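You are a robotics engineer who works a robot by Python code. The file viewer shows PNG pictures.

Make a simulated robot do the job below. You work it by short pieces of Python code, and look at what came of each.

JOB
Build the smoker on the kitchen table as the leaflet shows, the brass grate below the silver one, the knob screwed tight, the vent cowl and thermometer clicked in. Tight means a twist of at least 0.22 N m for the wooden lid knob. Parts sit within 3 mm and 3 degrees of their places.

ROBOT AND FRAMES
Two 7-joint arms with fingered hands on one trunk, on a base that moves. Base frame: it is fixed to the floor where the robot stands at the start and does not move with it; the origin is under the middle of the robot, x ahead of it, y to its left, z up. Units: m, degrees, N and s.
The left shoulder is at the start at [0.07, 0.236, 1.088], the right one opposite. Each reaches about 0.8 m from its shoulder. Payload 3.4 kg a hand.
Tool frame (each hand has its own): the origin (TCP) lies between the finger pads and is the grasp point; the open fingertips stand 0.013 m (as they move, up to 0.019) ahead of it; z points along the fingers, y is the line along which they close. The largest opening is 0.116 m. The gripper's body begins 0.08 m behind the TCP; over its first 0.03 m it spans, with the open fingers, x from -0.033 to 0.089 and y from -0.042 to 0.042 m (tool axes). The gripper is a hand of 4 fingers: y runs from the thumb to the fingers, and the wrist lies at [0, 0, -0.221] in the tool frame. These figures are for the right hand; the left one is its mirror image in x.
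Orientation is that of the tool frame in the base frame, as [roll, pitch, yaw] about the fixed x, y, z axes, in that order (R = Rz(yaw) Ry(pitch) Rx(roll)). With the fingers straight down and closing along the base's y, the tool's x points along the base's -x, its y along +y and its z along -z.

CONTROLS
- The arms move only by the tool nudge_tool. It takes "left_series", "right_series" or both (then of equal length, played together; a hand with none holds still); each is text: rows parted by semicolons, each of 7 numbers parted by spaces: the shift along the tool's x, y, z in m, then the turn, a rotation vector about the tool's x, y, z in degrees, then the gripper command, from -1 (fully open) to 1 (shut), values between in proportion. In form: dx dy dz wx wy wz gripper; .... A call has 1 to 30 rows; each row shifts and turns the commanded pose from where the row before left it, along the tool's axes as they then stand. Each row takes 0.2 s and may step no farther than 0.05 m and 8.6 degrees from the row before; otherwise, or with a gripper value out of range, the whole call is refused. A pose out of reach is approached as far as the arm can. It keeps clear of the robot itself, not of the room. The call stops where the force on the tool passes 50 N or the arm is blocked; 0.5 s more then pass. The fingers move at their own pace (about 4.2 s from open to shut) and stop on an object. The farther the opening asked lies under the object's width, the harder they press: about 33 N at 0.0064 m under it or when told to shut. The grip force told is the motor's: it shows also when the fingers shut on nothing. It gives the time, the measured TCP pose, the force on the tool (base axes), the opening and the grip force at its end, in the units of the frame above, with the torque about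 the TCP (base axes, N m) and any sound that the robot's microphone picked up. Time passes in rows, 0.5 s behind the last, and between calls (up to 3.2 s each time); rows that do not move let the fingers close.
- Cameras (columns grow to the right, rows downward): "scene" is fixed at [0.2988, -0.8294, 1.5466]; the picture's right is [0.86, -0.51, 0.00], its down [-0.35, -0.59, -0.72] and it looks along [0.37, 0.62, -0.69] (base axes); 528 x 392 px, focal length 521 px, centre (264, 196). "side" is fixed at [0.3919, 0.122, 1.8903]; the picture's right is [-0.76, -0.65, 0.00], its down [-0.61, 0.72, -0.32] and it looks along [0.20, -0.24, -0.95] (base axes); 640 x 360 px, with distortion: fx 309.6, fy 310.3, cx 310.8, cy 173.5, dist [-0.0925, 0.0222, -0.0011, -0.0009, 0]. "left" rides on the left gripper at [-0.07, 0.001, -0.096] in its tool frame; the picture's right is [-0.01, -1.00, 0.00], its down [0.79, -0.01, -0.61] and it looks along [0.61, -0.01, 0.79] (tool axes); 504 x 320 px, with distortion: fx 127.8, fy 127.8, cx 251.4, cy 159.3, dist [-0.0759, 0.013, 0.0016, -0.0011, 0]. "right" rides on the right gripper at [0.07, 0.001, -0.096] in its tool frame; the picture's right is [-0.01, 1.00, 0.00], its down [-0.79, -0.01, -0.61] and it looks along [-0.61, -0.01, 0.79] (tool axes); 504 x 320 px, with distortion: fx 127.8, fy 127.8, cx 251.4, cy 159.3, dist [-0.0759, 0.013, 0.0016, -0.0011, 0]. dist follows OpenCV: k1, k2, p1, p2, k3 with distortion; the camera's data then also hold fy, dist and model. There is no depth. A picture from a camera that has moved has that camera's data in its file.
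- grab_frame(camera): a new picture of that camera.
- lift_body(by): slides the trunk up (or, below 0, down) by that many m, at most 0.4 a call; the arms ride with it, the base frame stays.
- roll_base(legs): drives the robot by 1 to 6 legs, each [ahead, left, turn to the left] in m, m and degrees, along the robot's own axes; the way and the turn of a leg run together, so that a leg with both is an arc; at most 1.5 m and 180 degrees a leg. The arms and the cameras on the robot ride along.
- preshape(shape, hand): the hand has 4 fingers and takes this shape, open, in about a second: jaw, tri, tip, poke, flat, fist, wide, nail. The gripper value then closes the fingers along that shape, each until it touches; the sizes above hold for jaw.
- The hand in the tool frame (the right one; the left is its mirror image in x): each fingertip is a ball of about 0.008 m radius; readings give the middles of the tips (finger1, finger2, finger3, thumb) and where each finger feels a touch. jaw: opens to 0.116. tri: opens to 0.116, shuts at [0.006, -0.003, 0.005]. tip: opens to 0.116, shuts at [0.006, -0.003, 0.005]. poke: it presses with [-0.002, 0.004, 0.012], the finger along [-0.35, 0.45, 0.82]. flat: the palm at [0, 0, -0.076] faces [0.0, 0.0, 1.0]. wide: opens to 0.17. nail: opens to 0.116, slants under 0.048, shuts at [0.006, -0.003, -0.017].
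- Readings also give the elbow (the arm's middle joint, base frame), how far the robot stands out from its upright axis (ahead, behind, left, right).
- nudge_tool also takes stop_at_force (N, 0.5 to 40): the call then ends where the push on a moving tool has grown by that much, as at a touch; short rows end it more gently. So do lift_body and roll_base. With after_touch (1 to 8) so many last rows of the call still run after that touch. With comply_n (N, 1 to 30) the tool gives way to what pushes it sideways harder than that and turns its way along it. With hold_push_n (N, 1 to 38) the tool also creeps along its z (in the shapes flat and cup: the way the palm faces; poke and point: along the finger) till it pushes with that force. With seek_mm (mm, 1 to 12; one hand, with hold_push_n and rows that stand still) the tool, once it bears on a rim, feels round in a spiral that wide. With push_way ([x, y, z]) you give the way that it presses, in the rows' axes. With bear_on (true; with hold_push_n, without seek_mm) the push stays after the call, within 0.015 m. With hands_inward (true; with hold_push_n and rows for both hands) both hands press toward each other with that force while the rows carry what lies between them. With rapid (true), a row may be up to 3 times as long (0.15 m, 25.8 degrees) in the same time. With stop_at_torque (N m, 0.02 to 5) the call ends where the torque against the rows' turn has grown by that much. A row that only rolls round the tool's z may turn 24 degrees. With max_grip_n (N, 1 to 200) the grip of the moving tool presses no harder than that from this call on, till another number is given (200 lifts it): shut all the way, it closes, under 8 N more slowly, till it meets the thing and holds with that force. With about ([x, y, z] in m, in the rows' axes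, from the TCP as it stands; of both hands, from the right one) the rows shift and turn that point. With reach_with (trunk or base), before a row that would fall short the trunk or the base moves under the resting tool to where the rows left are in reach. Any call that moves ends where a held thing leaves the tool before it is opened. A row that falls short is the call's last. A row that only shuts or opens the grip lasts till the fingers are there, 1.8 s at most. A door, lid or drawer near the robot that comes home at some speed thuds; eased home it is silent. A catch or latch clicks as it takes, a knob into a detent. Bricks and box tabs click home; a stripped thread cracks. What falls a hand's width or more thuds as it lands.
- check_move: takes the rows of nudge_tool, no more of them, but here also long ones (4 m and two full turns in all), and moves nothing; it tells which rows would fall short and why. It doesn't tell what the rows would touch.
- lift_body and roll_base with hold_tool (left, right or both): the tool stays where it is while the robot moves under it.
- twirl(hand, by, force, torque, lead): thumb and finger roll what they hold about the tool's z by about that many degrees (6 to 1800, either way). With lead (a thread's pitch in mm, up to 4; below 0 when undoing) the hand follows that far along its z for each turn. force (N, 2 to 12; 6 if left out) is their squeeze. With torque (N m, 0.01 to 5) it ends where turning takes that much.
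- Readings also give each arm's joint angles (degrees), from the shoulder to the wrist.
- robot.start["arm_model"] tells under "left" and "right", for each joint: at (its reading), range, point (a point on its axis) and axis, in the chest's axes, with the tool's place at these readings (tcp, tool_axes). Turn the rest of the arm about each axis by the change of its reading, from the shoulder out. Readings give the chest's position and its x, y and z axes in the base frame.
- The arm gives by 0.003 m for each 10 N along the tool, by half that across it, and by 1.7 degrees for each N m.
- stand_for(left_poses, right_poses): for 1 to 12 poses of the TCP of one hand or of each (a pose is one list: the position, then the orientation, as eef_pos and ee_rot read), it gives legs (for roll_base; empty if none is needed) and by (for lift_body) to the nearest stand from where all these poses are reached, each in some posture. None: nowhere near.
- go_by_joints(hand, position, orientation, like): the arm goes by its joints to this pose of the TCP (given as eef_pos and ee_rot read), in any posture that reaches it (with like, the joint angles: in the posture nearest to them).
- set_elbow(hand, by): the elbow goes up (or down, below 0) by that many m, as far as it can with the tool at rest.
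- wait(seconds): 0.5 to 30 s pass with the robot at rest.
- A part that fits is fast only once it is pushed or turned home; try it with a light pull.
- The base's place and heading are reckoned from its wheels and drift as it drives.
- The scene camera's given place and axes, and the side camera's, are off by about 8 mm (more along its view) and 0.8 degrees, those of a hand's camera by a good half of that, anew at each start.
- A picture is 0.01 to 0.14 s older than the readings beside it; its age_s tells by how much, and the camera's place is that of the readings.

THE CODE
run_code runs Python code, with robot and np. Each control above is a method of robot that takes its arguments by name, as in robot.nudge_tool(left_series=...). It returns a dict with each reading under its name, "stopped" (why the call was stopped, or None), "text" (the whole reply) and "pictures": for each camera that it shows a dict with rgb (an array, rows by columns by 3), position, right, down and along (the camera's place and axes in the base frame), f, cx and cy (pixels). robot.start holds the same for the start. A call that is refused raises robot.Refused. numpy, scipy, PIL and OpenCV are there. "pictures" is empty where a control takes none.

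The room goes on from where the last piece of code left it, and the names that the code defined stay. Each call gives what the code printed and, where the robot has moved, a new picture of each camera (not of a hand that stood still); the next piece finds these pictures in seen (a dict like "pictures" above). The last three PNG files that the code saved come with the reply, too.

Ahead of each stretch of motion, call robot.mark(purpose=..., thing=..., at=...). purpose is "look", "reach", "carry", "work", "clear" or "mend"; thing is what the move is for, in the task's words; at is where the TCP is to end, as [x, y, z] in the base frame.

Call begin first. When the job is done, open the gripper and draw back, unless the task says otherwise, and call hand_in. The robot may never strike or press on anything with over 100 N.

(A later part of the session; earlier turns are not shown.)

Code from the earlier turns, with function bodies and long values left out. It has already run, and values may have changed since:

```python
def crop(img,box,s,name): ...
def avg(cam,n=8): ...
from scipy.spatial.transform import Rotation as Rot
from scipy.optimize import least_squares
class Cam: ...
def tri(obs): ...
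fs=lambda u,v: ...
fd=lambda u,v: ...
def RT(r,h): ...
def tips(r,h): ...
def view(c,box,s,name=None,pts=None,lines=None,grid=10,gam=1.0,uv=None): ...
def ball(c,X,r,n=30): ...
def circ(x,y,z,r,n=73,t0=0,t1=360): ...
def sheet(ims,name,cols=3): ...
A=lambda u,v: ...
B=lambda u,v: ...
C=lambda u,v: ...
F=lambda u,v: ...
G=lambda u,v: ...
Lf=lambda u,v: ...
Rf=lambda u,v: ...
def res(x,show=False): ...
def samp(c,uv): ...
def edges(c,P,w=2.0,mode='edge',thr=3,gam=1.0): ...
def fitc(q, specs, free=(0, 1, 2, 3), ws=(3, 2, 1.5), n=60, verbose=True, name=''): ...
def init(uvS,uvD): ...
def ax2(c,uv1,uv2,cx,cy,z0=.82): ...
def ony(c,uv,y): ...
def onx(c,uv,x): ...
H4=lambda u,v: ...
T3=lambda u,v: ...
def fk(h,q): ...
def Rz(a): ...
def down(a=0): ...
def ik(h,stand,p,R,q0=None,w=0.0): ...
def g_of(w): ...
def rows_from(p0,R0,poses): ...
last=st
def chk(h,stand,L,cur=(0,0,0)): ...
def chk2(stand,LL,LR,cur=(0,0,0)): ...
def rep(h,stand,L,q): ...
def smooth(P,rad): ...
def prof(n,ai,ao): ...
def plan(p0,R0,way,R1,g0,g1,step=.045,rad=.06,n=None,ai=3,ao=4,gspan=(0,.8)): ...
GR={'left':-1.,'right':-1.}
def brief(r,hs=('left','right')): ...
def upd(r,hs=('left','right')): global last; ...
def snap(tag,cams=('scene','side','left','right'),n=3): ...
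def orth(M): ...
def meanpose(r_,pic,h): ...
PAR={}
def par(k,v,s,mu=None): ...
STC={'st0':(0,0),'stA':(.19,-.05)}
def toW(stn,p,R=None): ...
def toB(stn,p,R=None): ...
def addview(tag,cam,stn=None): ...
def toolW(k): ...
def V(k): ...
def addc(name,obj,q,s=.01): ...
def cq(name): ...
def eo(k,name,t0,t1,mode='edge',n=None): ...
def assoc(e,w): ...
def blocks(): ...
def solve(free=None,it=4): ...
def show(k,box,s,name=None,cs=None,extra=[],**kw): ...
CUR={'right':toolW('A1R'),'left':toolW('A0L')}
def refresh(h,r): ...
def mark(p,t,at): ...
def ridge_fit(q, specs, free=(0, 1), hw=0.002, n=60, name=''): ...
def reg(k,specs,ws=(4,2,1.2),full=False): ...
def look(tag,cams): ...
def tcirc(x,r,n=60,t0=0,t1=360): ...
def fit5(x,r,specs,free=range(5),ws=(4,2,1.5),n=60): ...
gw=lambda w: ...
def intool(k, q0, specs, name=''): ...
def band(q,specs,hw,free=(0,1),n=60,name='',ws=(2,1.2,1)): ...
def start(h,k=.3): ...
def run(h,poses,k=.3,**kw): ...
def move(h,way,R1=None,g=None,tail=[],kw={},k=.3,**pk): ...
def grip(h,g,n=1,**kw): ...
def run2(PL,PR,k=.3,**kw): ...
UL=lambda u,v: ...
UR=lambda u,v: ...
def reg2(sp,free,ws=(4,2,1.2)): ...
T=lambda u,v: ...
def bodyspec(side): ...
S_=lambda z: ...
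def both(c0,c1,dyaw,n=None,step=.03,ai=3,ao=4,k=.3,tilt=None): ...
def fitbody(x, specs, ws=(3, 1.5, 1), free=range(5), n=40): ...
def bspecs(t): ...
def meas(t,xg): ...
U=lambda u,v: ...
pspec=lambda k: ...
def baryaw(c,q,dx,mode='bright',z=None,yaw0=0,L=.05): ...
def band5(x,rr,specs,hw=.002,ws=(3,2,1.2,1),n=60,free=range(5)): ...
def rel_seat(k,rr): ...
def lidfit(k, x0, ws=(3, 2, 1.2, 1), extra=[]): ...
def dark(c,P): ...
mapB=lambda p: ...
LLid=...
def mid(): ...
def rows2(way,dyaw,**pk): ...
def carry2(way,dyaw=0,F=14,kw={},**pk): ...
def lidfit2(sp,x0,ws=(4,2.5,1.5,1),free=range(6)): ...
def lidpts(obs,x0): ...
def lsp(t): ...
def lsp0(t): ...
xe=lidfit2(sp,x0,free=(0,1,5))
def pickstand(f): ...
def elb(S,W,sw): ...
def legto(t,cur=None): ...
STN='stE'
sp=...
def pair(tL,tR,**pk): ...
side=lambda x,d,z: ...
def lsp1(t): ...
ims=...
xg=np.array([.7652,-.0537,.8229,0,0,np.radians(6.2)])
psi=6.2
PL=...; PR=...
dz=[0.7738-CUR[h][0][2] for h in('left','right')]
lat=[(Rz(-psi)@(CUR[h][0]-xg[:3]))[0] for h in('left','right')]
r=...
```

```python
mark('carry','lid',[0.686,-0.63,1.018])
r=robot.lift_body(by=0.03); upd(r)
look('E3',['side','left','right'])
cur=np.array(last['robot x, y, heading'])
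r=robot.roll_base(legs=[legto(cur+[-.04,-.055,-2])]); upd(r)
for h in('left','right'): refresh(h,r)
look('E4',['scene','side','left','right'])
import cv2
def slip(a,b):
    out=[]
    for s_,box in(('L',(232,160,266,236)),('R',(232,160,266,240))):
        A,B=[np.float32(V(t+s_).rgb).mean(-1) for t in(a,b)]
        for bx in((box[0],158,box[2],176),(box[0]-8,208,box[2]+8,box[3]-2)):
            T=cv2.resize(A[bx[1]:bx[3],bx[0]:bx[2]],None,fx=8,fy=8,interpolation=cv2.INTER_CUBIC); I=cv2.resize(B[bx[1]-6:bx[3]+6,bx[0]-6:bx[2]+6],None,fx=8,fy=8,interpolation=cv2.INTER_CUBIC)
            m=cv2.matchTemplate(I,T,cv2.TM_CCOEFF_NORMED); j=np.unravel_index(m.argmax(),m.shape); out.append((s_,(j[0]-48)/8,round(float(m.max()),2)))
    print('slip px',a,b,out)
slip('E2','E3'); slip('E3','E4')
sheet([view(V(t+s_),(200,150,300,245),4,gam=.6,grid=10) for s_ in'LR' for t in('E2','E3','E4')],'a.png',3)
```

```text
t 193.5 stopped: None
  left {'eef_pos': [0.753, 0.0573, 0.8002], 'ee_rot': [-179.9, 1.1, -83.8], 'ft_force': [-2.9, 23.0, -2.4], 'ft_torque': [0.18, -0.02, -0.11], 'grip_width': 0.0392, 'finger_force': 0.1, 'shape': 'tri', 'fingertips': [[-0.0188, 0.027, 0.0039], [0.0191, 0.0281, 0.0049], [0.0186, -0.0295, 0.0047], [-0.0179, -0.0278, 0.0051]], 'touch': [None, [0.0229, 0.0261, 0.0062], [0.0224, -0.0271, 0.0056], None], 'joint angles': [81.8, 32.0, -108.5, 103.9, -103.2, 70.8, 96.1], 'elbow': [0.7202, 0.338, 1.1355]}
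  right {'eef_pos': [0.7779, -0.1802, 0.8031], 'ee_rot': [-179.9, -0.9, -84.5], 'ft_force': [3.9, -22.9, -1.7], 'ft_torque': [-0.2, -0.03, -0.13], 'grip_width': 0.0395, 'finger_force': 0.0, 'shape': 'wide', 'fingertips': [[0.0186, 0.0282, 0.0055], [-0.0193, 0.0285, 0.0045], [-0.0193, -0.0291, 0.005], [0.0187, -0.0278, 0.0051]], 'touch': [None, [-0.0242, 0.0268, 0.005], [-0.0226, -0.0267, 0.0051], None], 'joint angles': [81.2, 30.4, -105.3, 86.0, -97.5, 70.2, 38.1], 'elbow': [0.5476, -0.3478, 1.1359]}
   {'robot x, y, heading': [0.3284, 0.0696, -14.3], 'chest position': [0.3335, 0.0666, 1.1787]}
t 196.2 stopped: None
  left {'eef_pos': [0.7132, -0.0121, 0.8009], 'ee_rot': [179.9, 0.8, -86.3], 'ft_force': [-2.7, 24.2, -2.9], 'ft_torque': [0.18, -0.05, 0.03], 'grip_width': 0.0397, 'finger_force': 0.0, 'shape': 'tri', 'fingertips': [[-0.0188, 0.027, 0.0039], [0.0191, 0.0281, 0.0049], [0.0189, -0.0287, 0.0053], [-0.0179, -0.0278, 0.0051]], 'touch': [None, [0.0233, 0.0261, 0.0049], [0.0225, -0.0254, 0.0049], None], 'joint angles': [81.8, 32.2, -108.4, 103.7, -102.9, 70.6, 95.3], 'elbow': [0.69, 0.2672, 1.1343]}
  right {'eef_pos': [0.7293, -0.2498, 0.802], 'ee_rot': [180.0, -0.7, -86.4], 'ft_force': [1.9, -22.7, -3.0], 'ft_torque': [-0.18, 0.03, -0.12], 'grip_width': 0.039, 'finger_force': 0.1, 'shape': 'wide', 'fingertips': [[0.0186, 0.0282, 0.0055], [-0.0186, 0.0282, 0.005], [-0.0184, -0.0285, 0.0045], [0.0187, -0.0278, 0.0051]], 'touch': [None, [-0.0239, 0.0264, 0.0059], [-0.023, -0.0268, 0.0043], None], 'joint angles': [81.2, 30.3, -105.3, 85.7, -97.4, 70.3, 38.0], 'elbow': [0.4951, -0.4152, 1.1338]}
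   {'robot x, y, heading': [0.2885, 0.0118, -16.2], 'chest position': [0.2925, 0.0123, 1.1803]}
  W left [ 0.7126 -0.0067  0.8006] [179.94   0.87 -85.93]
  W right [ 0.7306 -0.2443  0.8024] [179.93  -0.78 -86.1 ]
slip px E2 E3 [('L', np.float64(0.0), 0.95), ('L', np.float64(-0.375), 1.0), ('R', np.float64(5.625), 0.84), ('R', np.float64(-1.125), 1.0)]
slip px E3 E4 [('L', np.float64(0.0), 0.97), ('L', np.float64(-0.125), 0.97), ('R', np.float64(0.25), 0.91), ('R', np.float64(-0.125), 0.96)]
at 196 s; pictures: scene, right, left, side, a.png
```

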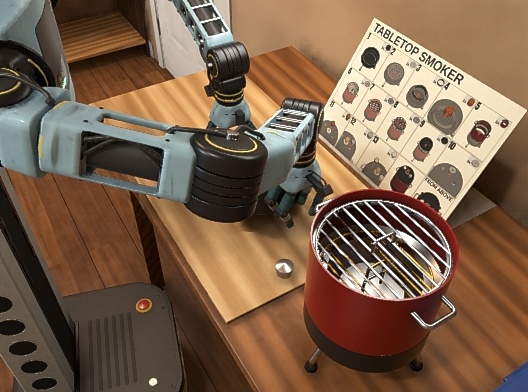

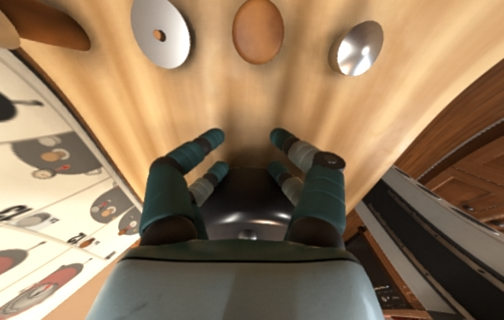

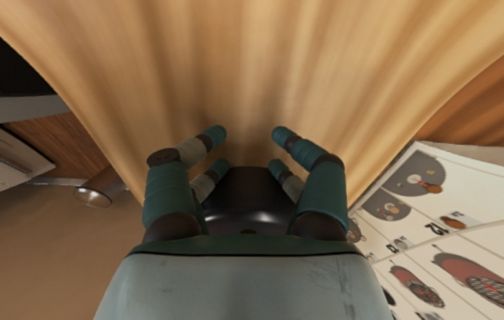

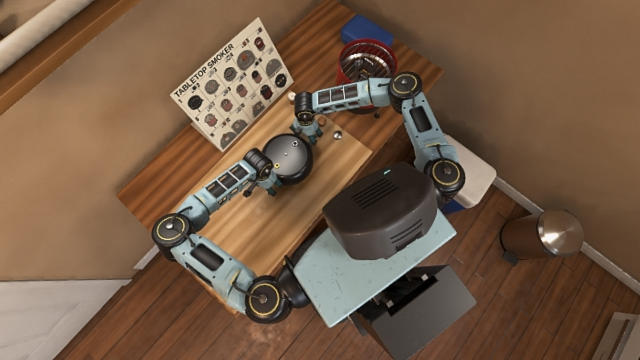

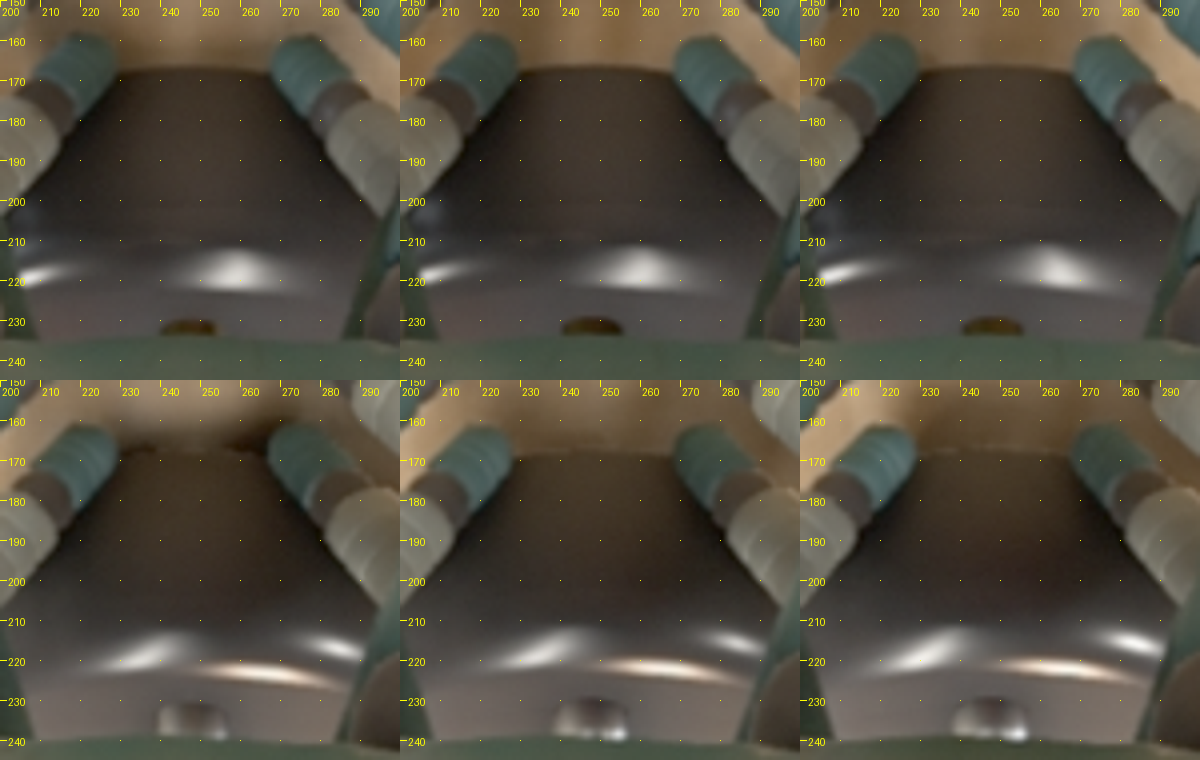

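```python
x0=np.r_[mid()[:2],.8229+.0265,0,0,np.radians(4)]
xi=lidfit2([s for s in lsp0('E4') if s[0]!='E4S']+[('E4L',((0,.052,-.0077),.0083,20,160)),('E4R',((0,-.052,-.0077),.0086,200,340))],x0); print(mid(),xi[:3]-mid())
r=robot.lift_body(by=0.243); upd(r)
for h in('left','right'): refresh(h,r)
look('E5',['scene','side','left','right']); slip('E4','E5')
```

```text
lid [ 0.7212 -0.1267  0.8498] [-0.25 -2.62  4.23] [(28, -0.09, 0.1), (6, -0.31, 0.31), (28, 0.02, 0.46), (24, -0.45, 0.45), (23, -0.3, 0.3), (30, 0.02, 0.15), (29, 0.01, 0.23)]
[ 0.7216 -0.1255  0.8015] [-0.0003 -0.0012  0.0483]
t 199.8 stopped: None
  left {'eef_pos': [0.7146, -0.0104, 1.0433], 'ee_rot': [179.8, 0.8, -86.3], 'ft_force': [-1.8, 23.0, -2.0], 'ft_torque': [0.18, -0.08, -0.02], 'grip_width': 0.0393, 'finger_force': 0.2, 'shape': 'tri', 'fingertips': [[-0.0188, 0.027, 0.0039], [0.0191, 0.0281, 0.0049], [0.0189, -0.0287, 0.0053], [-0.0179, -0.0278, 0.0051]], 'touch': [None, [0.0234, 0.0251, 0.0057], [0.0228, -0.0264, 0.0058], None], 'joint angles': [81.8, 32.2, -108.5, 103.8, -102.9, 70.6, 95.2], 'elbow': [0.6904, 0.2681, 1.3775]}
  right {'eef_pos': [0.7296, -0.2506, 1.0445], 'ee_rot': [180.0, -0.7, -86.5], 'ft_force': [1.5, -22.8, -2.1], 'ft_torque': [-0.19, 0.0, -0.18], 'grip_width': 0.0394, 'finger_force': 0.1, 'shape': 'wide', 'fingertips': [[0.0186, 0.0282, 0.0055], [-0.0191, 0.0289, 0.0053], [-0.0188, -0.0292, 0.0049], [0.0187, -0.0278, 0.0051]], 'touch': [None, [-0.0231, 0.0262, 0.0057], [-0.023, -0.0277, 0.0048], None], 'joint angles': [81.1, 30.4, -105.2, 85.9, -97.5, 70.3, 38.2], 'elbow': [0.4929, -0.4109, 1.3724]}
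   {'robot x, y, heading': [0.2886, 0.0119, -16.2], 'chest position': [0.2945, 0.0132, 1.4204]}
  W left [ 0.7137 -0.0052  1.0438] [179.8    0.94 -85.92]
  W right [ 0.7304 -0.2441  1.0445] [179.97  -0.77 -86.18]
slip px E4 E5 [('L', np.float64(0.0), 0.96), ('L', np.float64(1.0), 0.92), ('R', np.float64(-0.125), 0.83), ('R', np.float64(0.25), 0.82)]
at 200 s; pictures: scene, right, left, side
```

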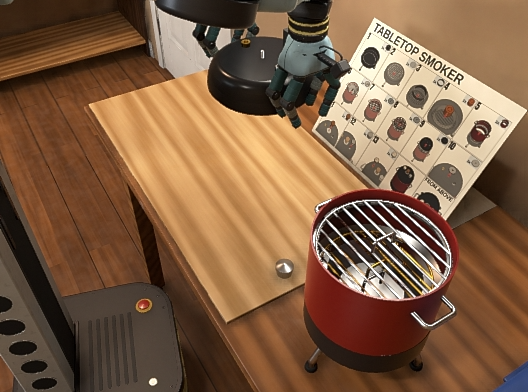

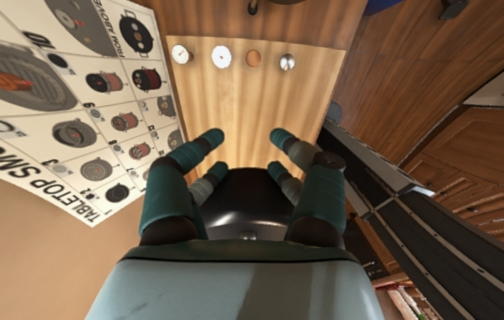

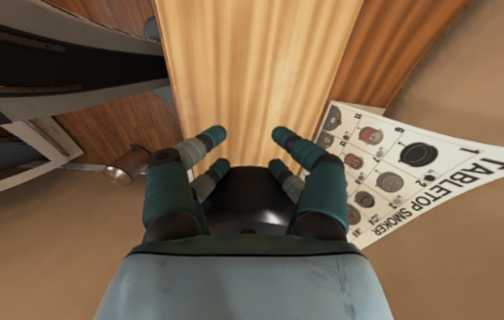

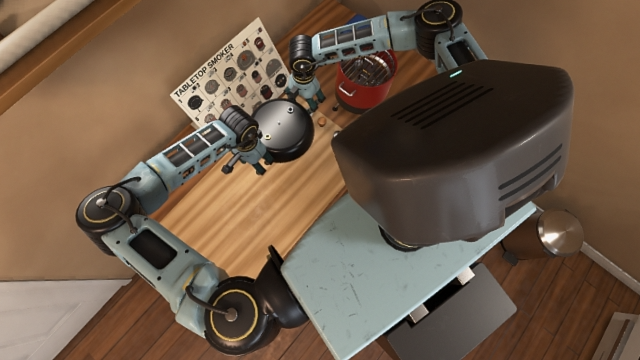

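```python
x0=xi+[0.0003,0.0005,.2425,0,0,0]; x0[4]=0
def lsp2(t): return [(t+'L',((0,0,-.0575),.0995,82,104)),(t+'R',((0,0,-.0575),.0995,262,284)),(t+'S',((0,0,-.0575),.0995,150,245)),(t+'D',((0,0,-.0575),.0995,115,230)),(t+'D',((0,.052,0),.0083,0,360)),(t+'D',((0,-.052,0),.0086,0,360)),(t+'S',((0,.052,0),.0083,0,360)),(t+'L',((0,.052,-.0077),.0083,20,160)),(t+'R',((0,-.052,-.0077),.0086,200,340))]
xj=lidfit2(lsp2('E5'),x0); print(mid(),xj[:3]-mid())
st=lambda x:[Rot.from_rotvec(x[3:]).as_matrix()@[0,0,z]+x[:3] for z in(-.0077,.0063)]
sheet([view(V('E5S'),(195,25,325,130),5.5,lines=LLid(xj),pts=st(xj),gam=.6,grid=0),view(V('E5D'),(240,90,330,170),7,lines=LLid(xj),pts=st(xj),gam=.6,grid=0),
view(V('E5L'),(170,130,330,250),4.5,lines=LLid(xj),gam=.6,grid=10),view(V('E5R'),(170,130,330,250),4.5,lines=LLid(xj),gam=.6,grid=10)],'a.png',2)
```

```text
lid [ 0.7228 -0.1244  1.0929] [ 1.34 -0.37  5.54] [(27, -0.03, 0.09), (28, -0.01, 0.11), (28, -0.21, 0.25), (30, 0.03, 0.1), (17, -0.16, 0.33), (10, -0.13, 0.19), (26, 0.01, 0.13), (7, 0.44, 0.44), (28, 0.04, 0.17)]
[ 0.722  -0.1247  1.0441] [0.0007 0.0003 0.0487]
at 200 s; pictures: a.png
```

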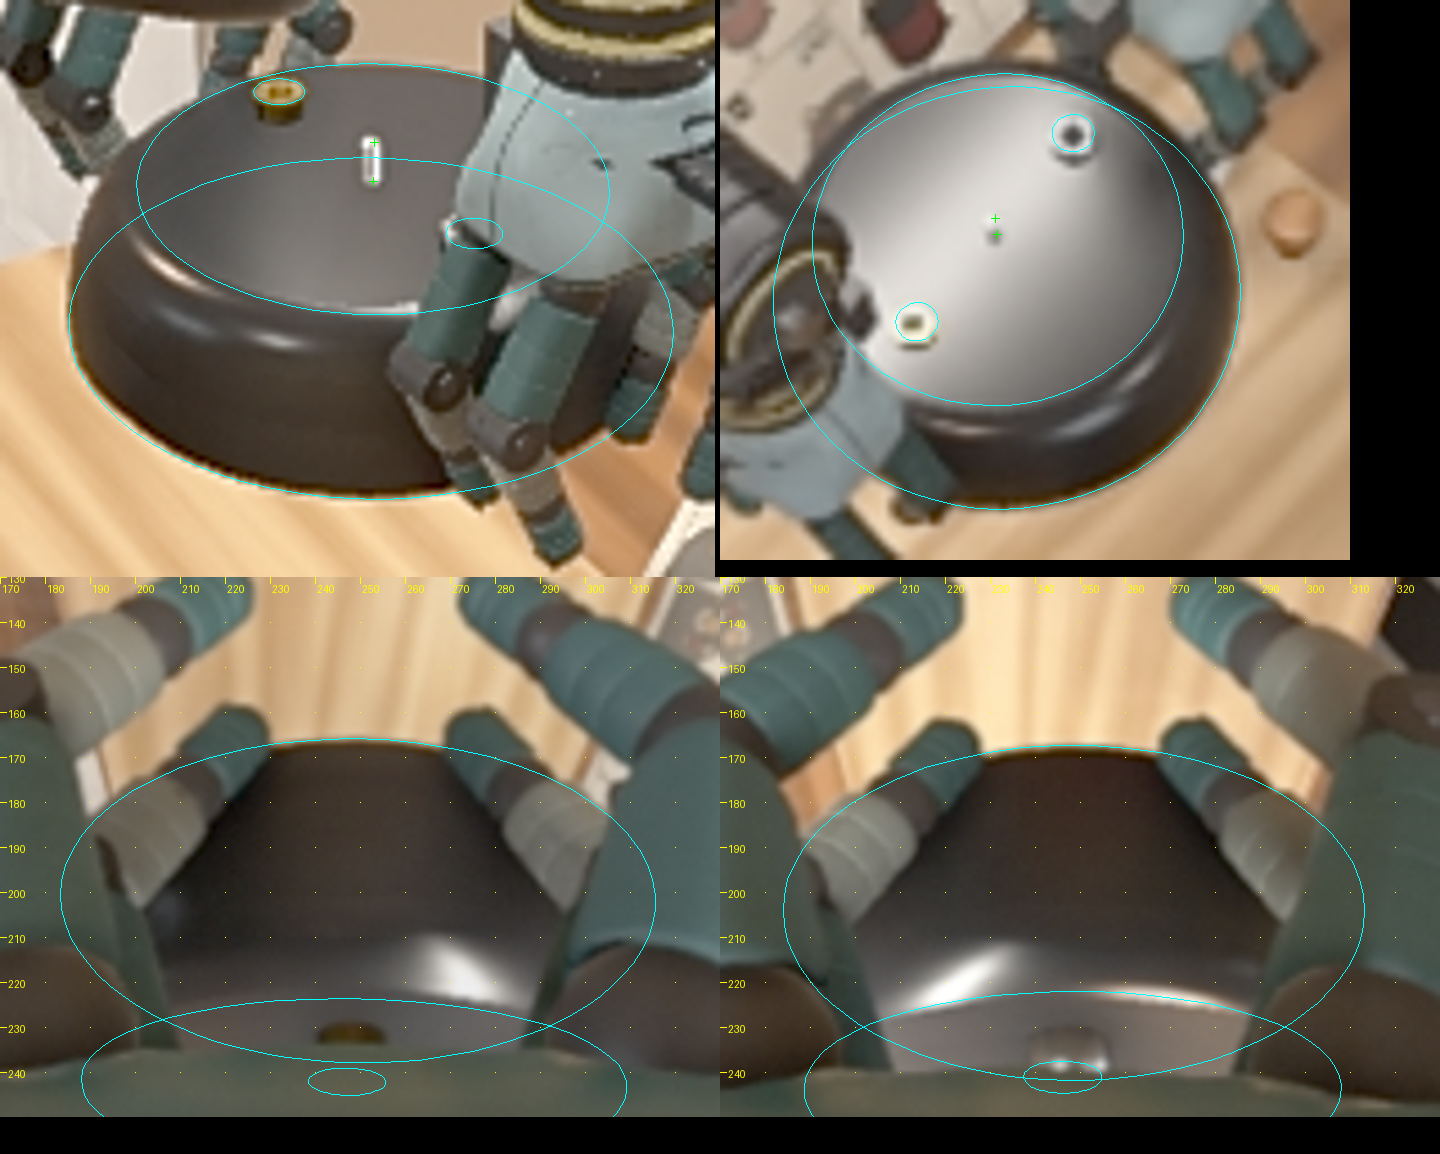

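```python
def standfor(lid_now,yaw_now,target):
    cur=np.array(last['robot x, y, heading']); rel=Rz(-cur[2])@np.r_[toB(STN,np.r_[lid_now[:2],0])[:2]-cur[:2],0]
    hf=cur[2]-yaw_now; return np.r_[(toB(STN,np.r_[target[:2],0])-Rz(hf)@rel)[:2],hf]
f=standfor([.7222,-.1245],4.3,[.6856,-.5115+.025]); print(f,legto(f))
r=robot.roll_base(legs=[legto(f)]); upd(r)
par('stF',PAR['stE'],[.005,.005,.01],PAR['stE']); STC['stF']=(.3,-.35); STN='stF'
for h in('left','right'): refresh(h,r)
look('F0',['scene','side','left','right']); slip('E5','F0'); print(mid())
```

```text
[  0.2617  -0.3178 -20.5   ] [0.07828706417340268, -0.3214585695734924, -4.300000000000001]
t 202.9 stopped: None
  left {'eef_pos': [0.6821, -0.3709, 1.0437], 'ee_rot': [180.0, 0.9, -90.8], 'ft_force': [0.5, 24.2, -2.3], 'ft_torque': [0.18, -0.01, 0.0], 'grip_width': 0.0399, 'finger_force': 0.2, 'shape': 'tri', 'fingertips': [[-0.0188, 0.027, 0.0039], [0.0191, 0.0281, 0.0049], [0.0196, -0.0284, 0.0044], [-0.0179, -0.0278, 0.0051]], 'touch': [None, [0.0237, 0.0256, 0.0046], [0.0231, -0.0251, 0.0041], None], 'joint angles': [81.8, 32.3, -108.4, 103.9, -102.9, 70.6, 95.4], 'elbow': [0.6807, -0.0929, 1.3783]}
  right {'eef_pos': [0.6781, -0.6121, 1.0454], 'ee_rot': [-180.0, -0.8, -91.2], 'ft_force': [0.2, -24.3, -1.5], 'ft_torque': [-0.18, 0.06, -0.14], 'grip_width': 0.0394, 'finger_force': 0.1, 'shape': 'wide', 'fingertips': [[0.0186, 0.0282, 0.0055], [-0.0191, 0.0289, 0.0053], [-0.0185, -0.0281, 0.0049], [0.0187, -0.0278, 0.0051]], 'touch': [None, [-0.0231, 0.0258, 0.0049], [-0.0223, -0.0274, 0.0054], None], 'joint angles': [81.2, 30.5, -105.2, 86.1, -97.5, 70.4, 38.2], 'elbow': [0.4285, -0.753, 1.376]}
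   {'robot x, y, heading': [0.2622, -0.3152, -21.0], 'chest position': [0.2663, -0.3148, 1.4222]}
  W left [ 0.6836 -0.3672  1.0431] [179.96   0.88 -90.44]
  W right [ 0.6808 -0.6065  1.045 ] [179.94  -0.85 -90.88]
slip px E5 F0 [('L', np.float64(0.75), 0.94), ('L', np.float64(-2.625), 0.89), ('R', np.float64(6.0), 0.13), ('R', np.float64(0.75), 0.75)]
[ 0.6822 -0.4868  1.0441]
at 203 s; pictures: scene, right, left, side
```

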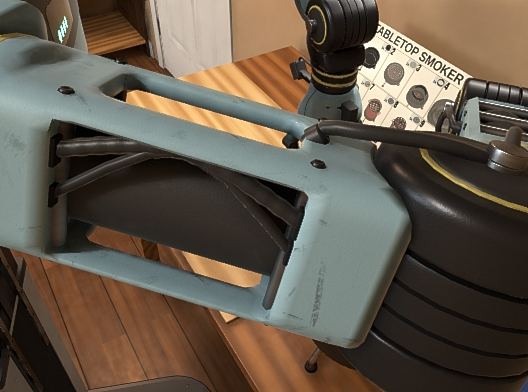

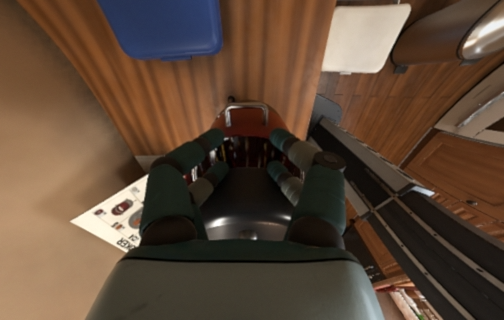

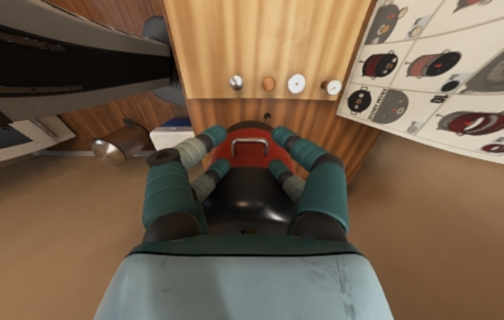

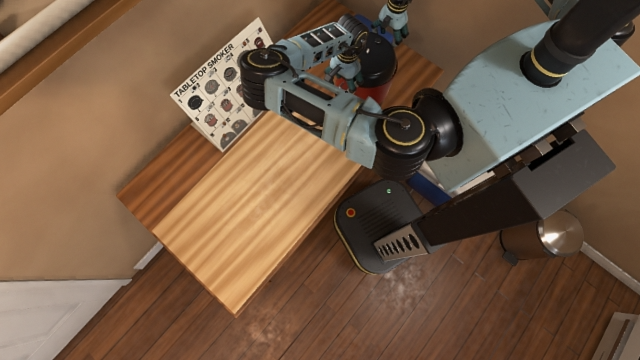

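```python
reg2({'F0L':[('washer',0,360),('thermo',0,360),('cowl',0,360)],'F0R':[('body2',260,280)]},['stF','nF0L','nF0R']); print(PAR['stF'])
for h in('left','right'): refresh(h,r)
print(mid(),cq('body2'))
def HL(b,yaw=0):
    return [np.array([[-.025,s*.097,.976],[-.025,s*.124,.976],[0,s*.124,.976],[.025,s*.124,.976],[.025,s*.097,.976]])@Rz(yaw).T+[b[0],b[1],0] for s in(1,-1)]
xk=np.r_[mid()+[0,0,.0487],0,0,np.radians(-.5)]
L_=LLid(xk)+HL(cq('body2'))+[circ(*cq('body2'))]
sheet([view(V('F0L'),(190,105,310,245),6,lines=L_,gam=.6,grid=10),view(V('F0R'),(190,90,310,245),6,lines=L_,gam=.5,grid=10)],'a.png',2)
```

```text
F0L pose [ 0.6825 -0.3657  1.0432] n [-0.0698  0.5172  0.1571  0.8568  0.1257 -0.0178]
F0R pose [ 0.6801 -0.606   1.0448] n [ 0.0537 -0.512  -0.2504 -0.1057  0.012  -0.0471]
[0.0004 0.0036 0.0075]
  W left [ 0.6826 -0.3662  1.0431] [179.96   0.88 -90.35]
  W right [ 0.6801 -0.6055  1.045 ] [179.94  -0.85 -90.79]
[ 0.6813 -0.4859  1.0441] [ 0.6856 -0.5115  1.0091  0.0993]
at 203 s; pictures: a.png
```

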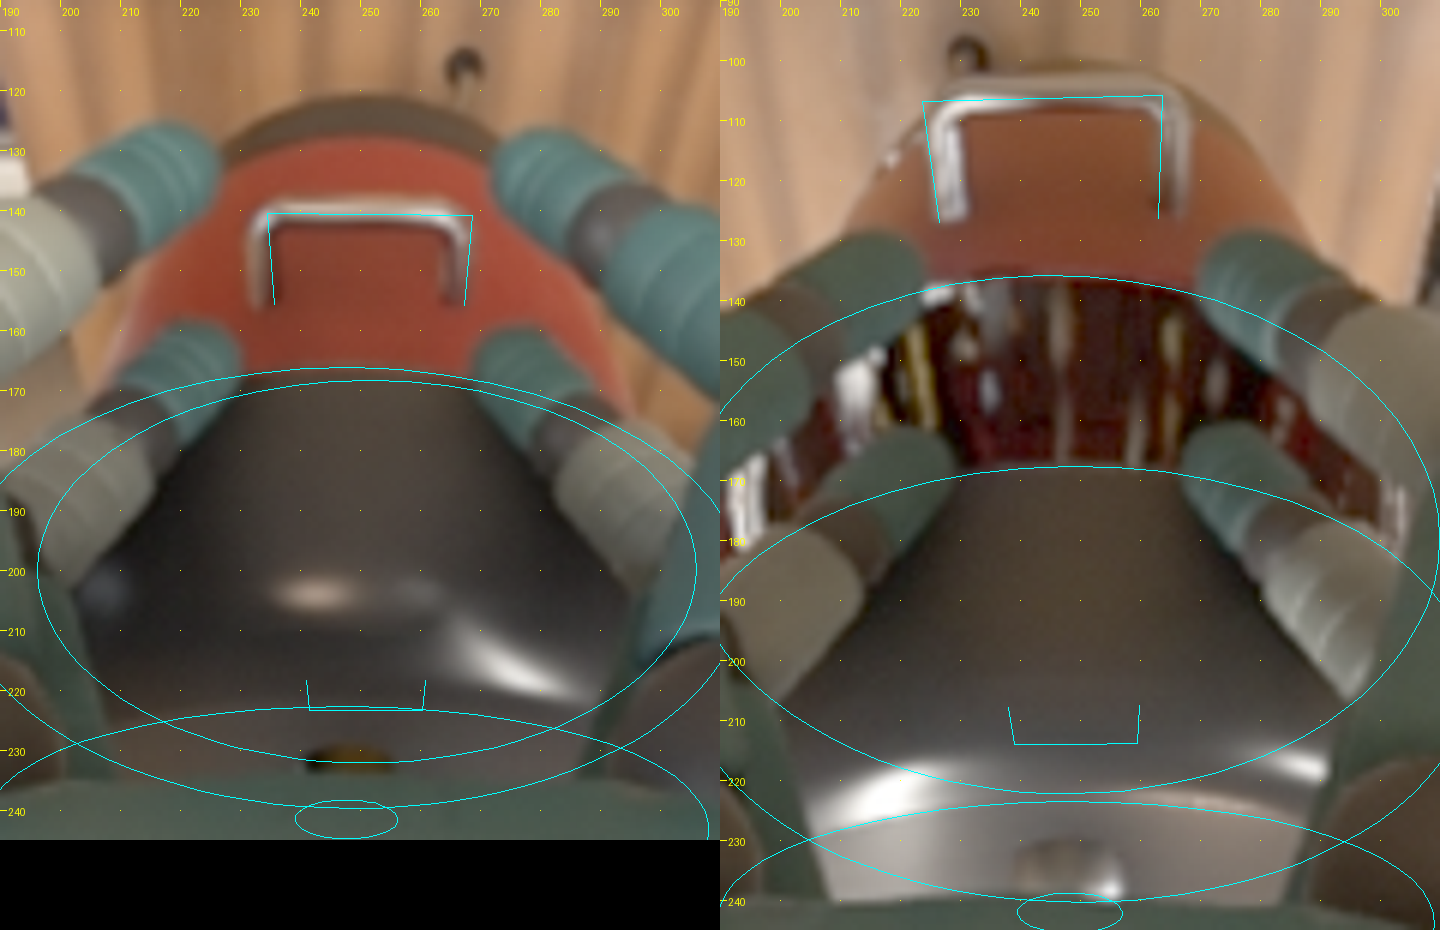

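```python
def cyl_edges(c,a,b,r,n=12):
    P=np.linspace(a,b,n); u=(b-a)/np.linalg.norm(b-a); o=np.cross(u,P-c.p); o/=np.linalg.norm(o,axis=1,keepdims=True); return [P+r*o,P-r*o]
def genfit(model,x0,free,ws=(3,2,1.2,1),name='',thr=1.5,prior=None):
    x=np.array(x0,float); free=list(free)
    for w in ws:
        D=[edges(V(k),P,w,thr=thr) for k,P in model(x)]
        def fn(y,sep=False):
            xx=x.copy(); xx[free]=y
            L=[((V(k).proj(P)-e)*nn).sum(1)[ok] for (k,P),(e,nn,ok) in zip(model(xx),D)]
            return L if sep else np.concatenate(L+([prior(xx)] if prior else []))
        o=least_squares(fn,x[free],loss='cauchy',f_scale=.4,x_scale=.001); x[free]=o.x
    print(name,np.round(x,4),len(o.fun),round(float(np.median(abs(o.fun))),2)); return x
def hmodel(ks,s):
    def m(x): # centre x, bar y, z, half width, r
        out=[]
        for k in ks:
            c=V(k)
            for a,b in(([x[0]-x[3],x[1]-s*.008,x[2]],[x[0]-x[3],x[1]-s*.024,x[2]]),([x[0]+x[3],x[1]-s*.008,x[2]],[x[0]+x[3],x[1]-s*.024,x[2]]),([x[0]-.017,x[1],x[2]],[x[0]+.017,x[1],x[2]])):
                out+=[(k,P) for P in cyl_edges(c,np.array(a),np.array(b),x[4])]
        return out
    return m
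hS=genfit(hmodel(['E5S','E4S','E2S'],-1),[.6856,-.6355,.976,.025,.003],(0,1,3,4),name='scene -y')
hD=genfit(hmodel(['E5D','D8D'],1),[.6856,-.3875,.976,.025,.003],(0,1,3,4),name='side +y')
hL=genfit(hmodel(['F0L'],1),[.683,-.387,.976,.025,.003],(0,1,3,4),name='left +y')
hR=genfit(hmodel(['F0R'],-1),[.682,-.6365,.976,.025,.003],(0,1,3,4),name='right -y')
print('rim R',fitc(cq('body2'),[(V('F0R'),256,282,'edge')],free=(0,1),verbose=False))
print('rim S',fitc(cq('body2'),[(V('E5S'),-40,130,'edge')],free=(0,1),verbose=False))
print('foot L',fitc([.6856,-.5115,.874,.0997],[(V('F0L'),62,118,'edge')],free=(0,1),verbose=False),'bowl L',fitc(cq('b_outbot'),[(V('F0L'),55,125,'edge')],free=(0,1),verbose=False),cq('b_outbot'))
sheet([view(V('E5S'),(400,290,470,340),10,lines=[P for k,P in hmodel(['E5S'],-1)(hS)],gam=.7,grid=0),view(V('F0R'),(210,90,280,140),10,lines=[P for k,P in hmodel(['F0R'],-1)(hR)],gam=.6,grid=0),view(V('F0L'),(215,115,285,165),10,lines=[P for k,P in hmodel(['F0L'],1)(hL)],gam=.6,grid=0),view(V('F0D'),(325,20,410,110),6,lines=L_,gam=.6,grid=0)],'a.png',2)
```

```text
scene -y [ 0.6849 -0.6362  0.976   0.025   0.0023] 216 0.1
side +y [ 0.6844 -0.3913  0.976   0.0223  0.    ] 144 0.11
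left +y [ 0.683  -0.3885  0.976   0.0245  0.    ] 62 0.21
right -y [ 0.6823 -0.6369  0.976   0.025   0.003 ] 66 0.14
rim R [ 0.6842 -0.5113  1.0091  0.0993]
rim S [ 0.6862 -0.5119  1.0091  0.0993]
foot L [ 0.6833 -0.5108  0.874   0.0997] bowl L [ 0.6853 -0.5116  0.8244  0.0993] [ 0.6853 -0.5119  0.8244  0.0993]
at 203 s; pictures: a.png
```

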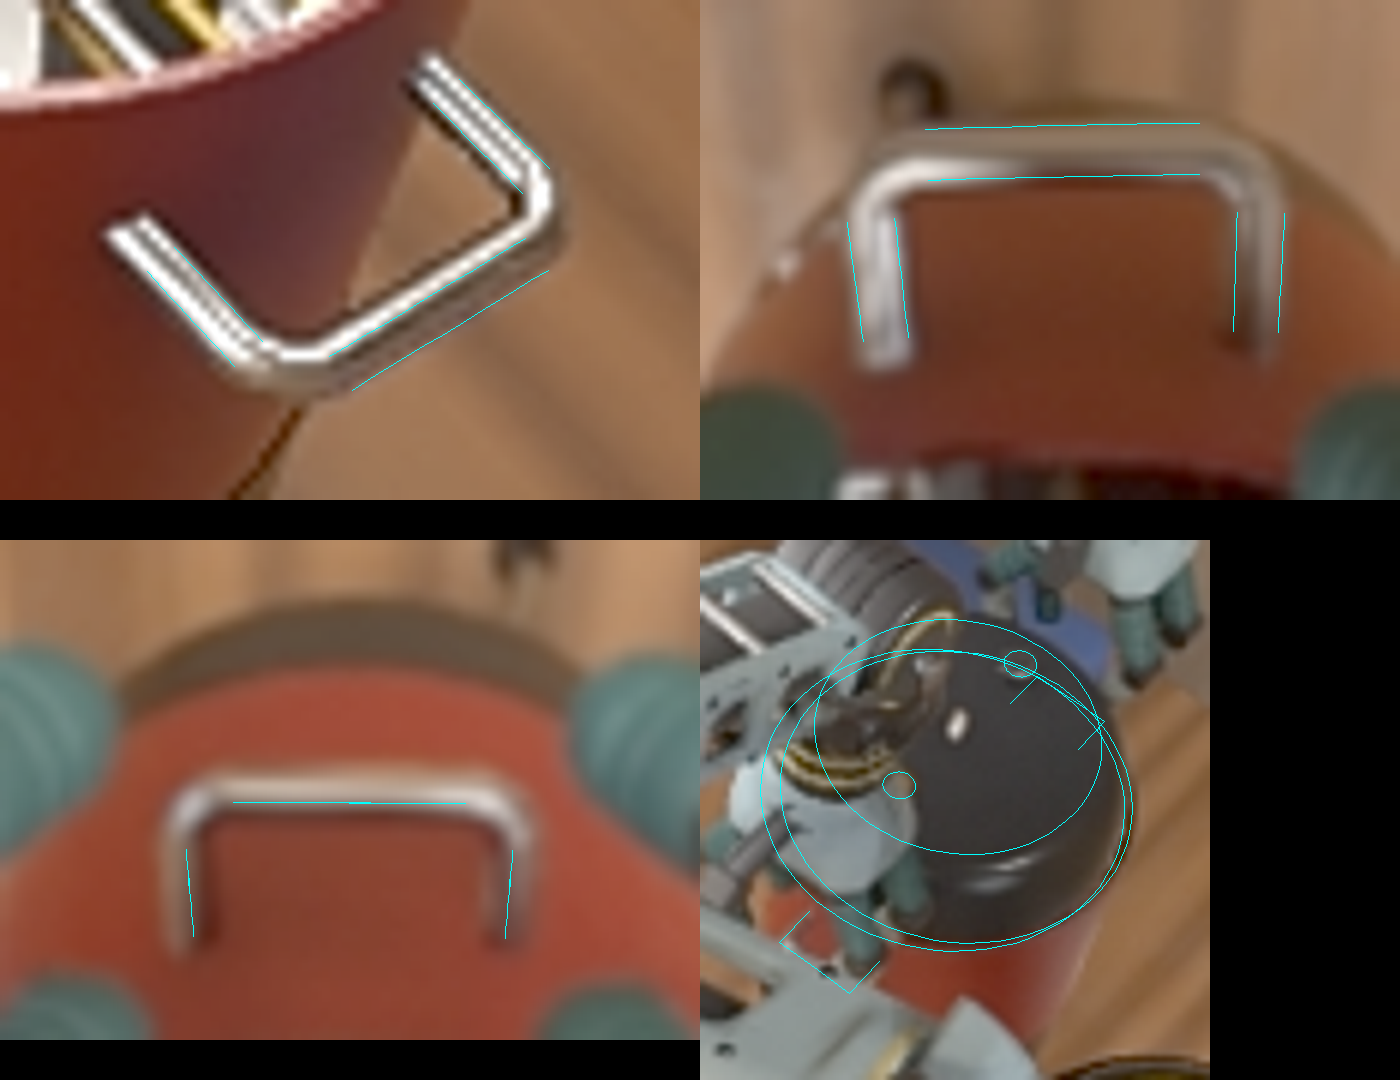

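```python
PAR['stF'][0]+=0.0025
f=standfor([.6816+.0025,-.4855],0,[.6856,-.5115]); print(f,legto(f))
r=robot.roll_base(legs=[legto(f)]); upd(r,())
r=robot.lift_body(by=-0.014); upd(r)
for h in('left','right'): refresh(h,r)
look('F1',['side','left','right']); print(mid())
def rel_meas(t):
    hL=genfit(hmodel([t+'L'],1),[.6856,-.3865,.976,.025,.003],(0,1),name='left +y',ws=(2,1.2,1))
    hR=genfit(hmodel([t+'R'],-1),[.6856,-.6365,.976,.025,.003],(0,1),name='right -y',ws=(2,1.2,1))
    xk=np.r_[mid()+[0,0,.0487],0,0,np.radians(-.6)]
    xk=lidfit2([(t+'L',((0,0,-.0575),.0995,80,100)),(t+'R',((0,0,-.0575),.0995,260,280)),(t+'L',((0,.052,-.0077),.0083,20,160)),(t+'R',((0,-.052,-.0077),.0086,200,340))],xk,free=(0,1,2,5),ws=(2,1.2,1))
    print('body-lid',(hL[:2]+hR[:2])/2-xk[:2])
    L_=LLid(xk)+[circ(*cq('body2'))]
    sheet([view(V(t+'L'),(190,100,310,245),6,lines=L_+[P for k,P in hmodel([t+'L'],1)(hL)],gam=.6,grid=10),view(V(t+'R'),(190,100,310,245),6,lines=L_+[P for k,P in hmodel([t+'R'],-1)(hR)],gam=.5,grid=10)],'a.png',2)
    return xk,hL,hR
xk,hL,hR=rel_meas('F1')
```

```text
[  0.2635  -0.3412 -21.    ] [0.010539513939325378, -0.023815302767816435, 0.0]
t 204.8 stopped: None
   {'robot x, y, heading': [0.2596, -0.3372, -21.1], 'chest position': [0.2661, -0.3413, 1.4209]}
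t 205.8 stopped: None
  left {'eef_pos': [0.6825, -0.3987, 1.0293], 'ee_rot': [180.0, 0.9, -90.8], 'ft_force': [-0.3, 23.5, -2.2], 'ft_torque': [0.18, -0.03, 0.0], 'grip_width': 0.0395, 'finger_force': 0.2, 'shape': 'tri', 'fingertips': [[-0.0188, 0.027, 0.0039], [0.0191, 0.0281, 0.0049], [0.0186, -0.0275, 0.0053], [-0.0179, -0.0278, 0.0051]], 'touch': [None, [0.0227, 0.0259, 0.0061], [0.023, -0.0265, 0.005], None], 'joint angles': [81.7, 32.3, -108.5, 103.9, -103.0, 70.6, 95.4], 'elbow': [0.6786, -0.1182, 1.3666]}
  right {'eef_pos': [0.6776, -0.638, 1.0318], 'ee_rot': [-180.0, -0.8, -91.2], 'ft_force': [0.3, -24.4, -1.7], 'ft_torque': [-0.17, 0.0, -0.15], 'grip_width': 0.0386, 'finger_force': 0.0, 'shape': 'wide', 'fingertips': [[0.0186, 0.0282, 0.0055], [-0.0191, 0.0289, 0.0053], [-0.0187, -0.0287, 0.0048], [0.0187, -0.0278, 0.0051]], 'touch': [None, [-0.0228, 0.0263, 0.0047], [-0.0236, -0.0259, 0.0053], None], 'joint angles': [81.1, 30.4, -105.2, 86.1, -97.6, 70.3, 38.3], 'elbow': [0.4241, -0.7797, 1.3609]}
   {'robot x, y, heading': [0.2596, -0.3372, -21.1], 'chest position': [0.2649, -0.3409, 1.4081]}
  W left [ 0.6858 -0.3924  1.0296] [179.91   0.92 -90.38]
  W right [ 0.6829 -0.6313  1.0319] [179.94  -0.85 -90.8 ]
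[ 0.6844 -0.5119  1.0308]
left +y [ 0.6852 -0.3871  0.976   0.025   0.003 ] 47 0.2
right -y [ 0.6849 -0.6367  0.976   0.025   0.003 ] 53 0.21
lid [ 0.685  -0.5115  1.0787] [ 0.    0.   -0.02] [(30, 0.09, 0.19), (26, -0.16, 0.55), (28, -0.06, 0.13), (27, 0.08, 0.13)]
body-lid [ 0.0001 -0.0003]
at 206 s; pictures: scene, right, left, side, a.png
```

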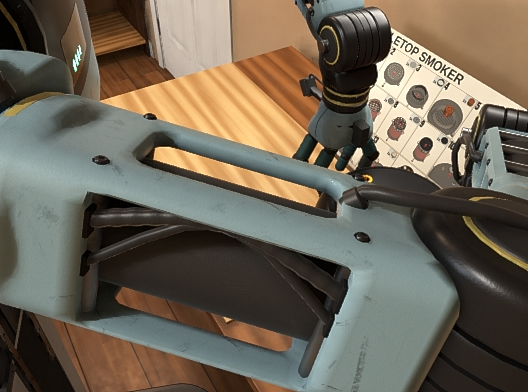

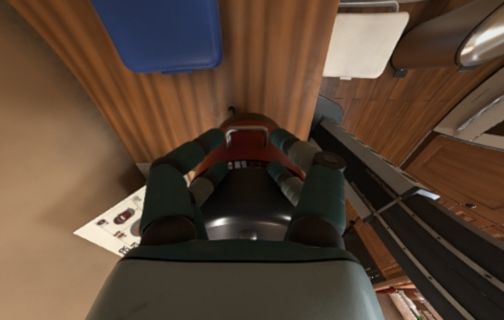

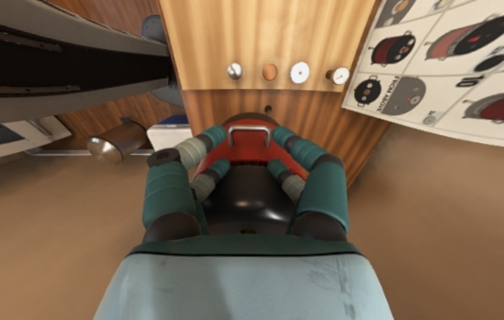

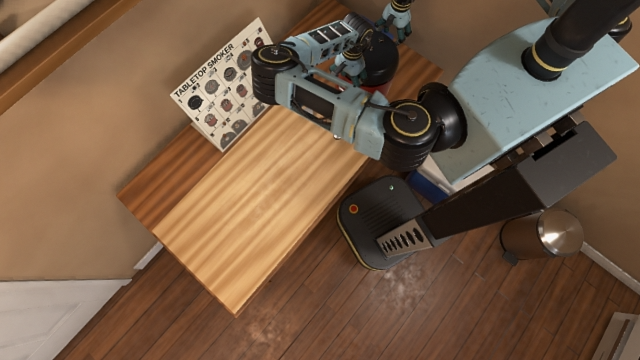

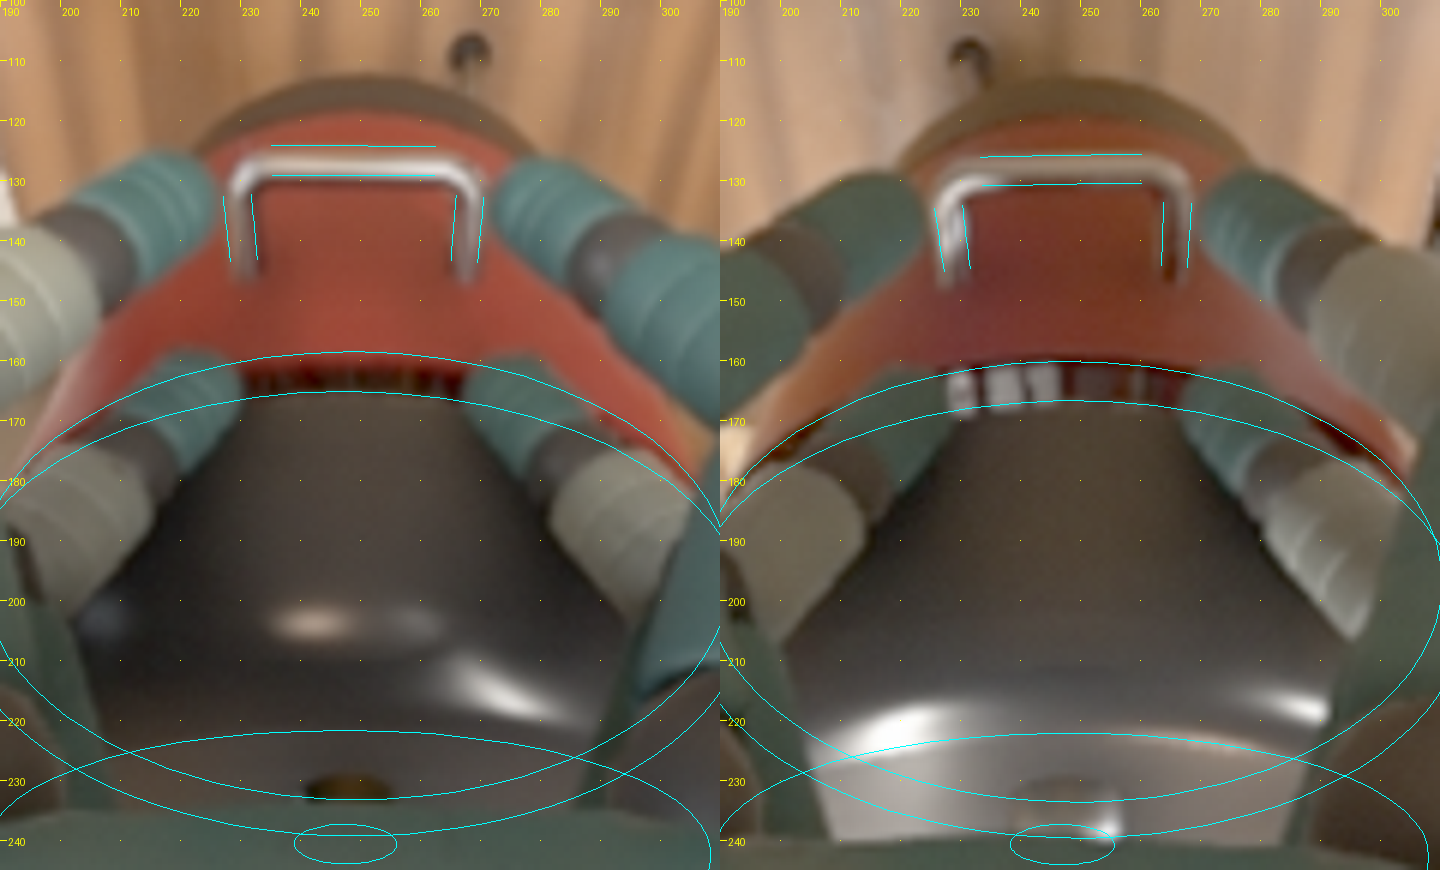

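```python
r=robot.lift_body(by=-0.0135,stop_at_force=7); upd(r)
for h in('left','right'): refresh(h,r)
look('F2',['side','left','right']); print(mid())
xk,hL,hR=rel_meas('F2')
```

```text
t 207.6 stopped: None
  left {'eef_pos': [0.682, -0.3986, 1.0174], 'ee_rot': [179.9, 0.8, -91.0], 'ft_force': [-0.7, 23.8, -2.2], 'ft_torque': [0.17, -0.07, -0.04], 'grip_width': 0.0401, 'finger_force': 0.1, 'shape': 'tri', 'fingertips': [[-0.0188, 0.027, 0.0039], [0.0186, 0.0278, 0.003], [0.0186, -0.0275, 0.0053], [-0.0179, -0.0278, 0.0051]], 'touch': [None, [0.0238, 0.026, 0.0054], [0.023, -0.0267, 0.0047], None], 'joint angles': [81.6, 32.3, -108.5, 103.9, -103.2, 70.5, 95.4], 'elbow': [0.6773, -0.1189, 1.3493]}
  right {'eef_pos': [0.6781, -0.6372, 1.0191], 'ee_rot': [-180.0, -0.7, -91.3], 'ft_force': [0.1, -23.0, -1.0], 'ft_torque': [-0.15, 0.03, -0.13], 'grip_width': 0.0386, 'finger_force': 0.1, 'shape': 'wide', 'fingertips': [[0.0186, 0.0282, 0.0055], [-0.0185, 0.0282, 0.0038], [-0.0187, -0.0287, 0.0048], [0.0187, -0.0278, 0.0051]], 'touch': [None, [-0.0231, 0.0265, 0.0049], [-0.0234, -0.0261, 0.0055], None], 'joint angles': [80.9, 30.4, -105.0, 85.9, -97.7, 70.4, 38.1], 'elbow': [0.4293, -0.7826, 1.3497]}
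   {'robot x, y, heading': [0.2596, -0.3372, -21.1], 'chest position': [0.2656, -0.3417, 1.3969]}
  W left [ 0.6857 -0.3929  1.0172] [179.94   0.89 -90.48]
  W right [ 0.6834 -0.6312  1.0193] [179.95  -0.76 -90.86]
[ 0.6845 -0.512   1.0182]
left +y [ 0.6869 -0.3873  0.976   0.025   0.003 ] 47 0.39
right -y [ 0.6851 -0.6366  0.976   0.025   0.003 ] 65 0.21
lid [ 0.6852 -0.513   1.0667] [ 0.    0.   -0.34] [(30, -0.19, 0.19), (30, -0.0, 0.0), (30, 0.48, 0.48), (28, -0.25, 0.32)]
body-lid [0.0008 0.001 ]
at 208 s; pictures: scene, right, left, side, a.png
```

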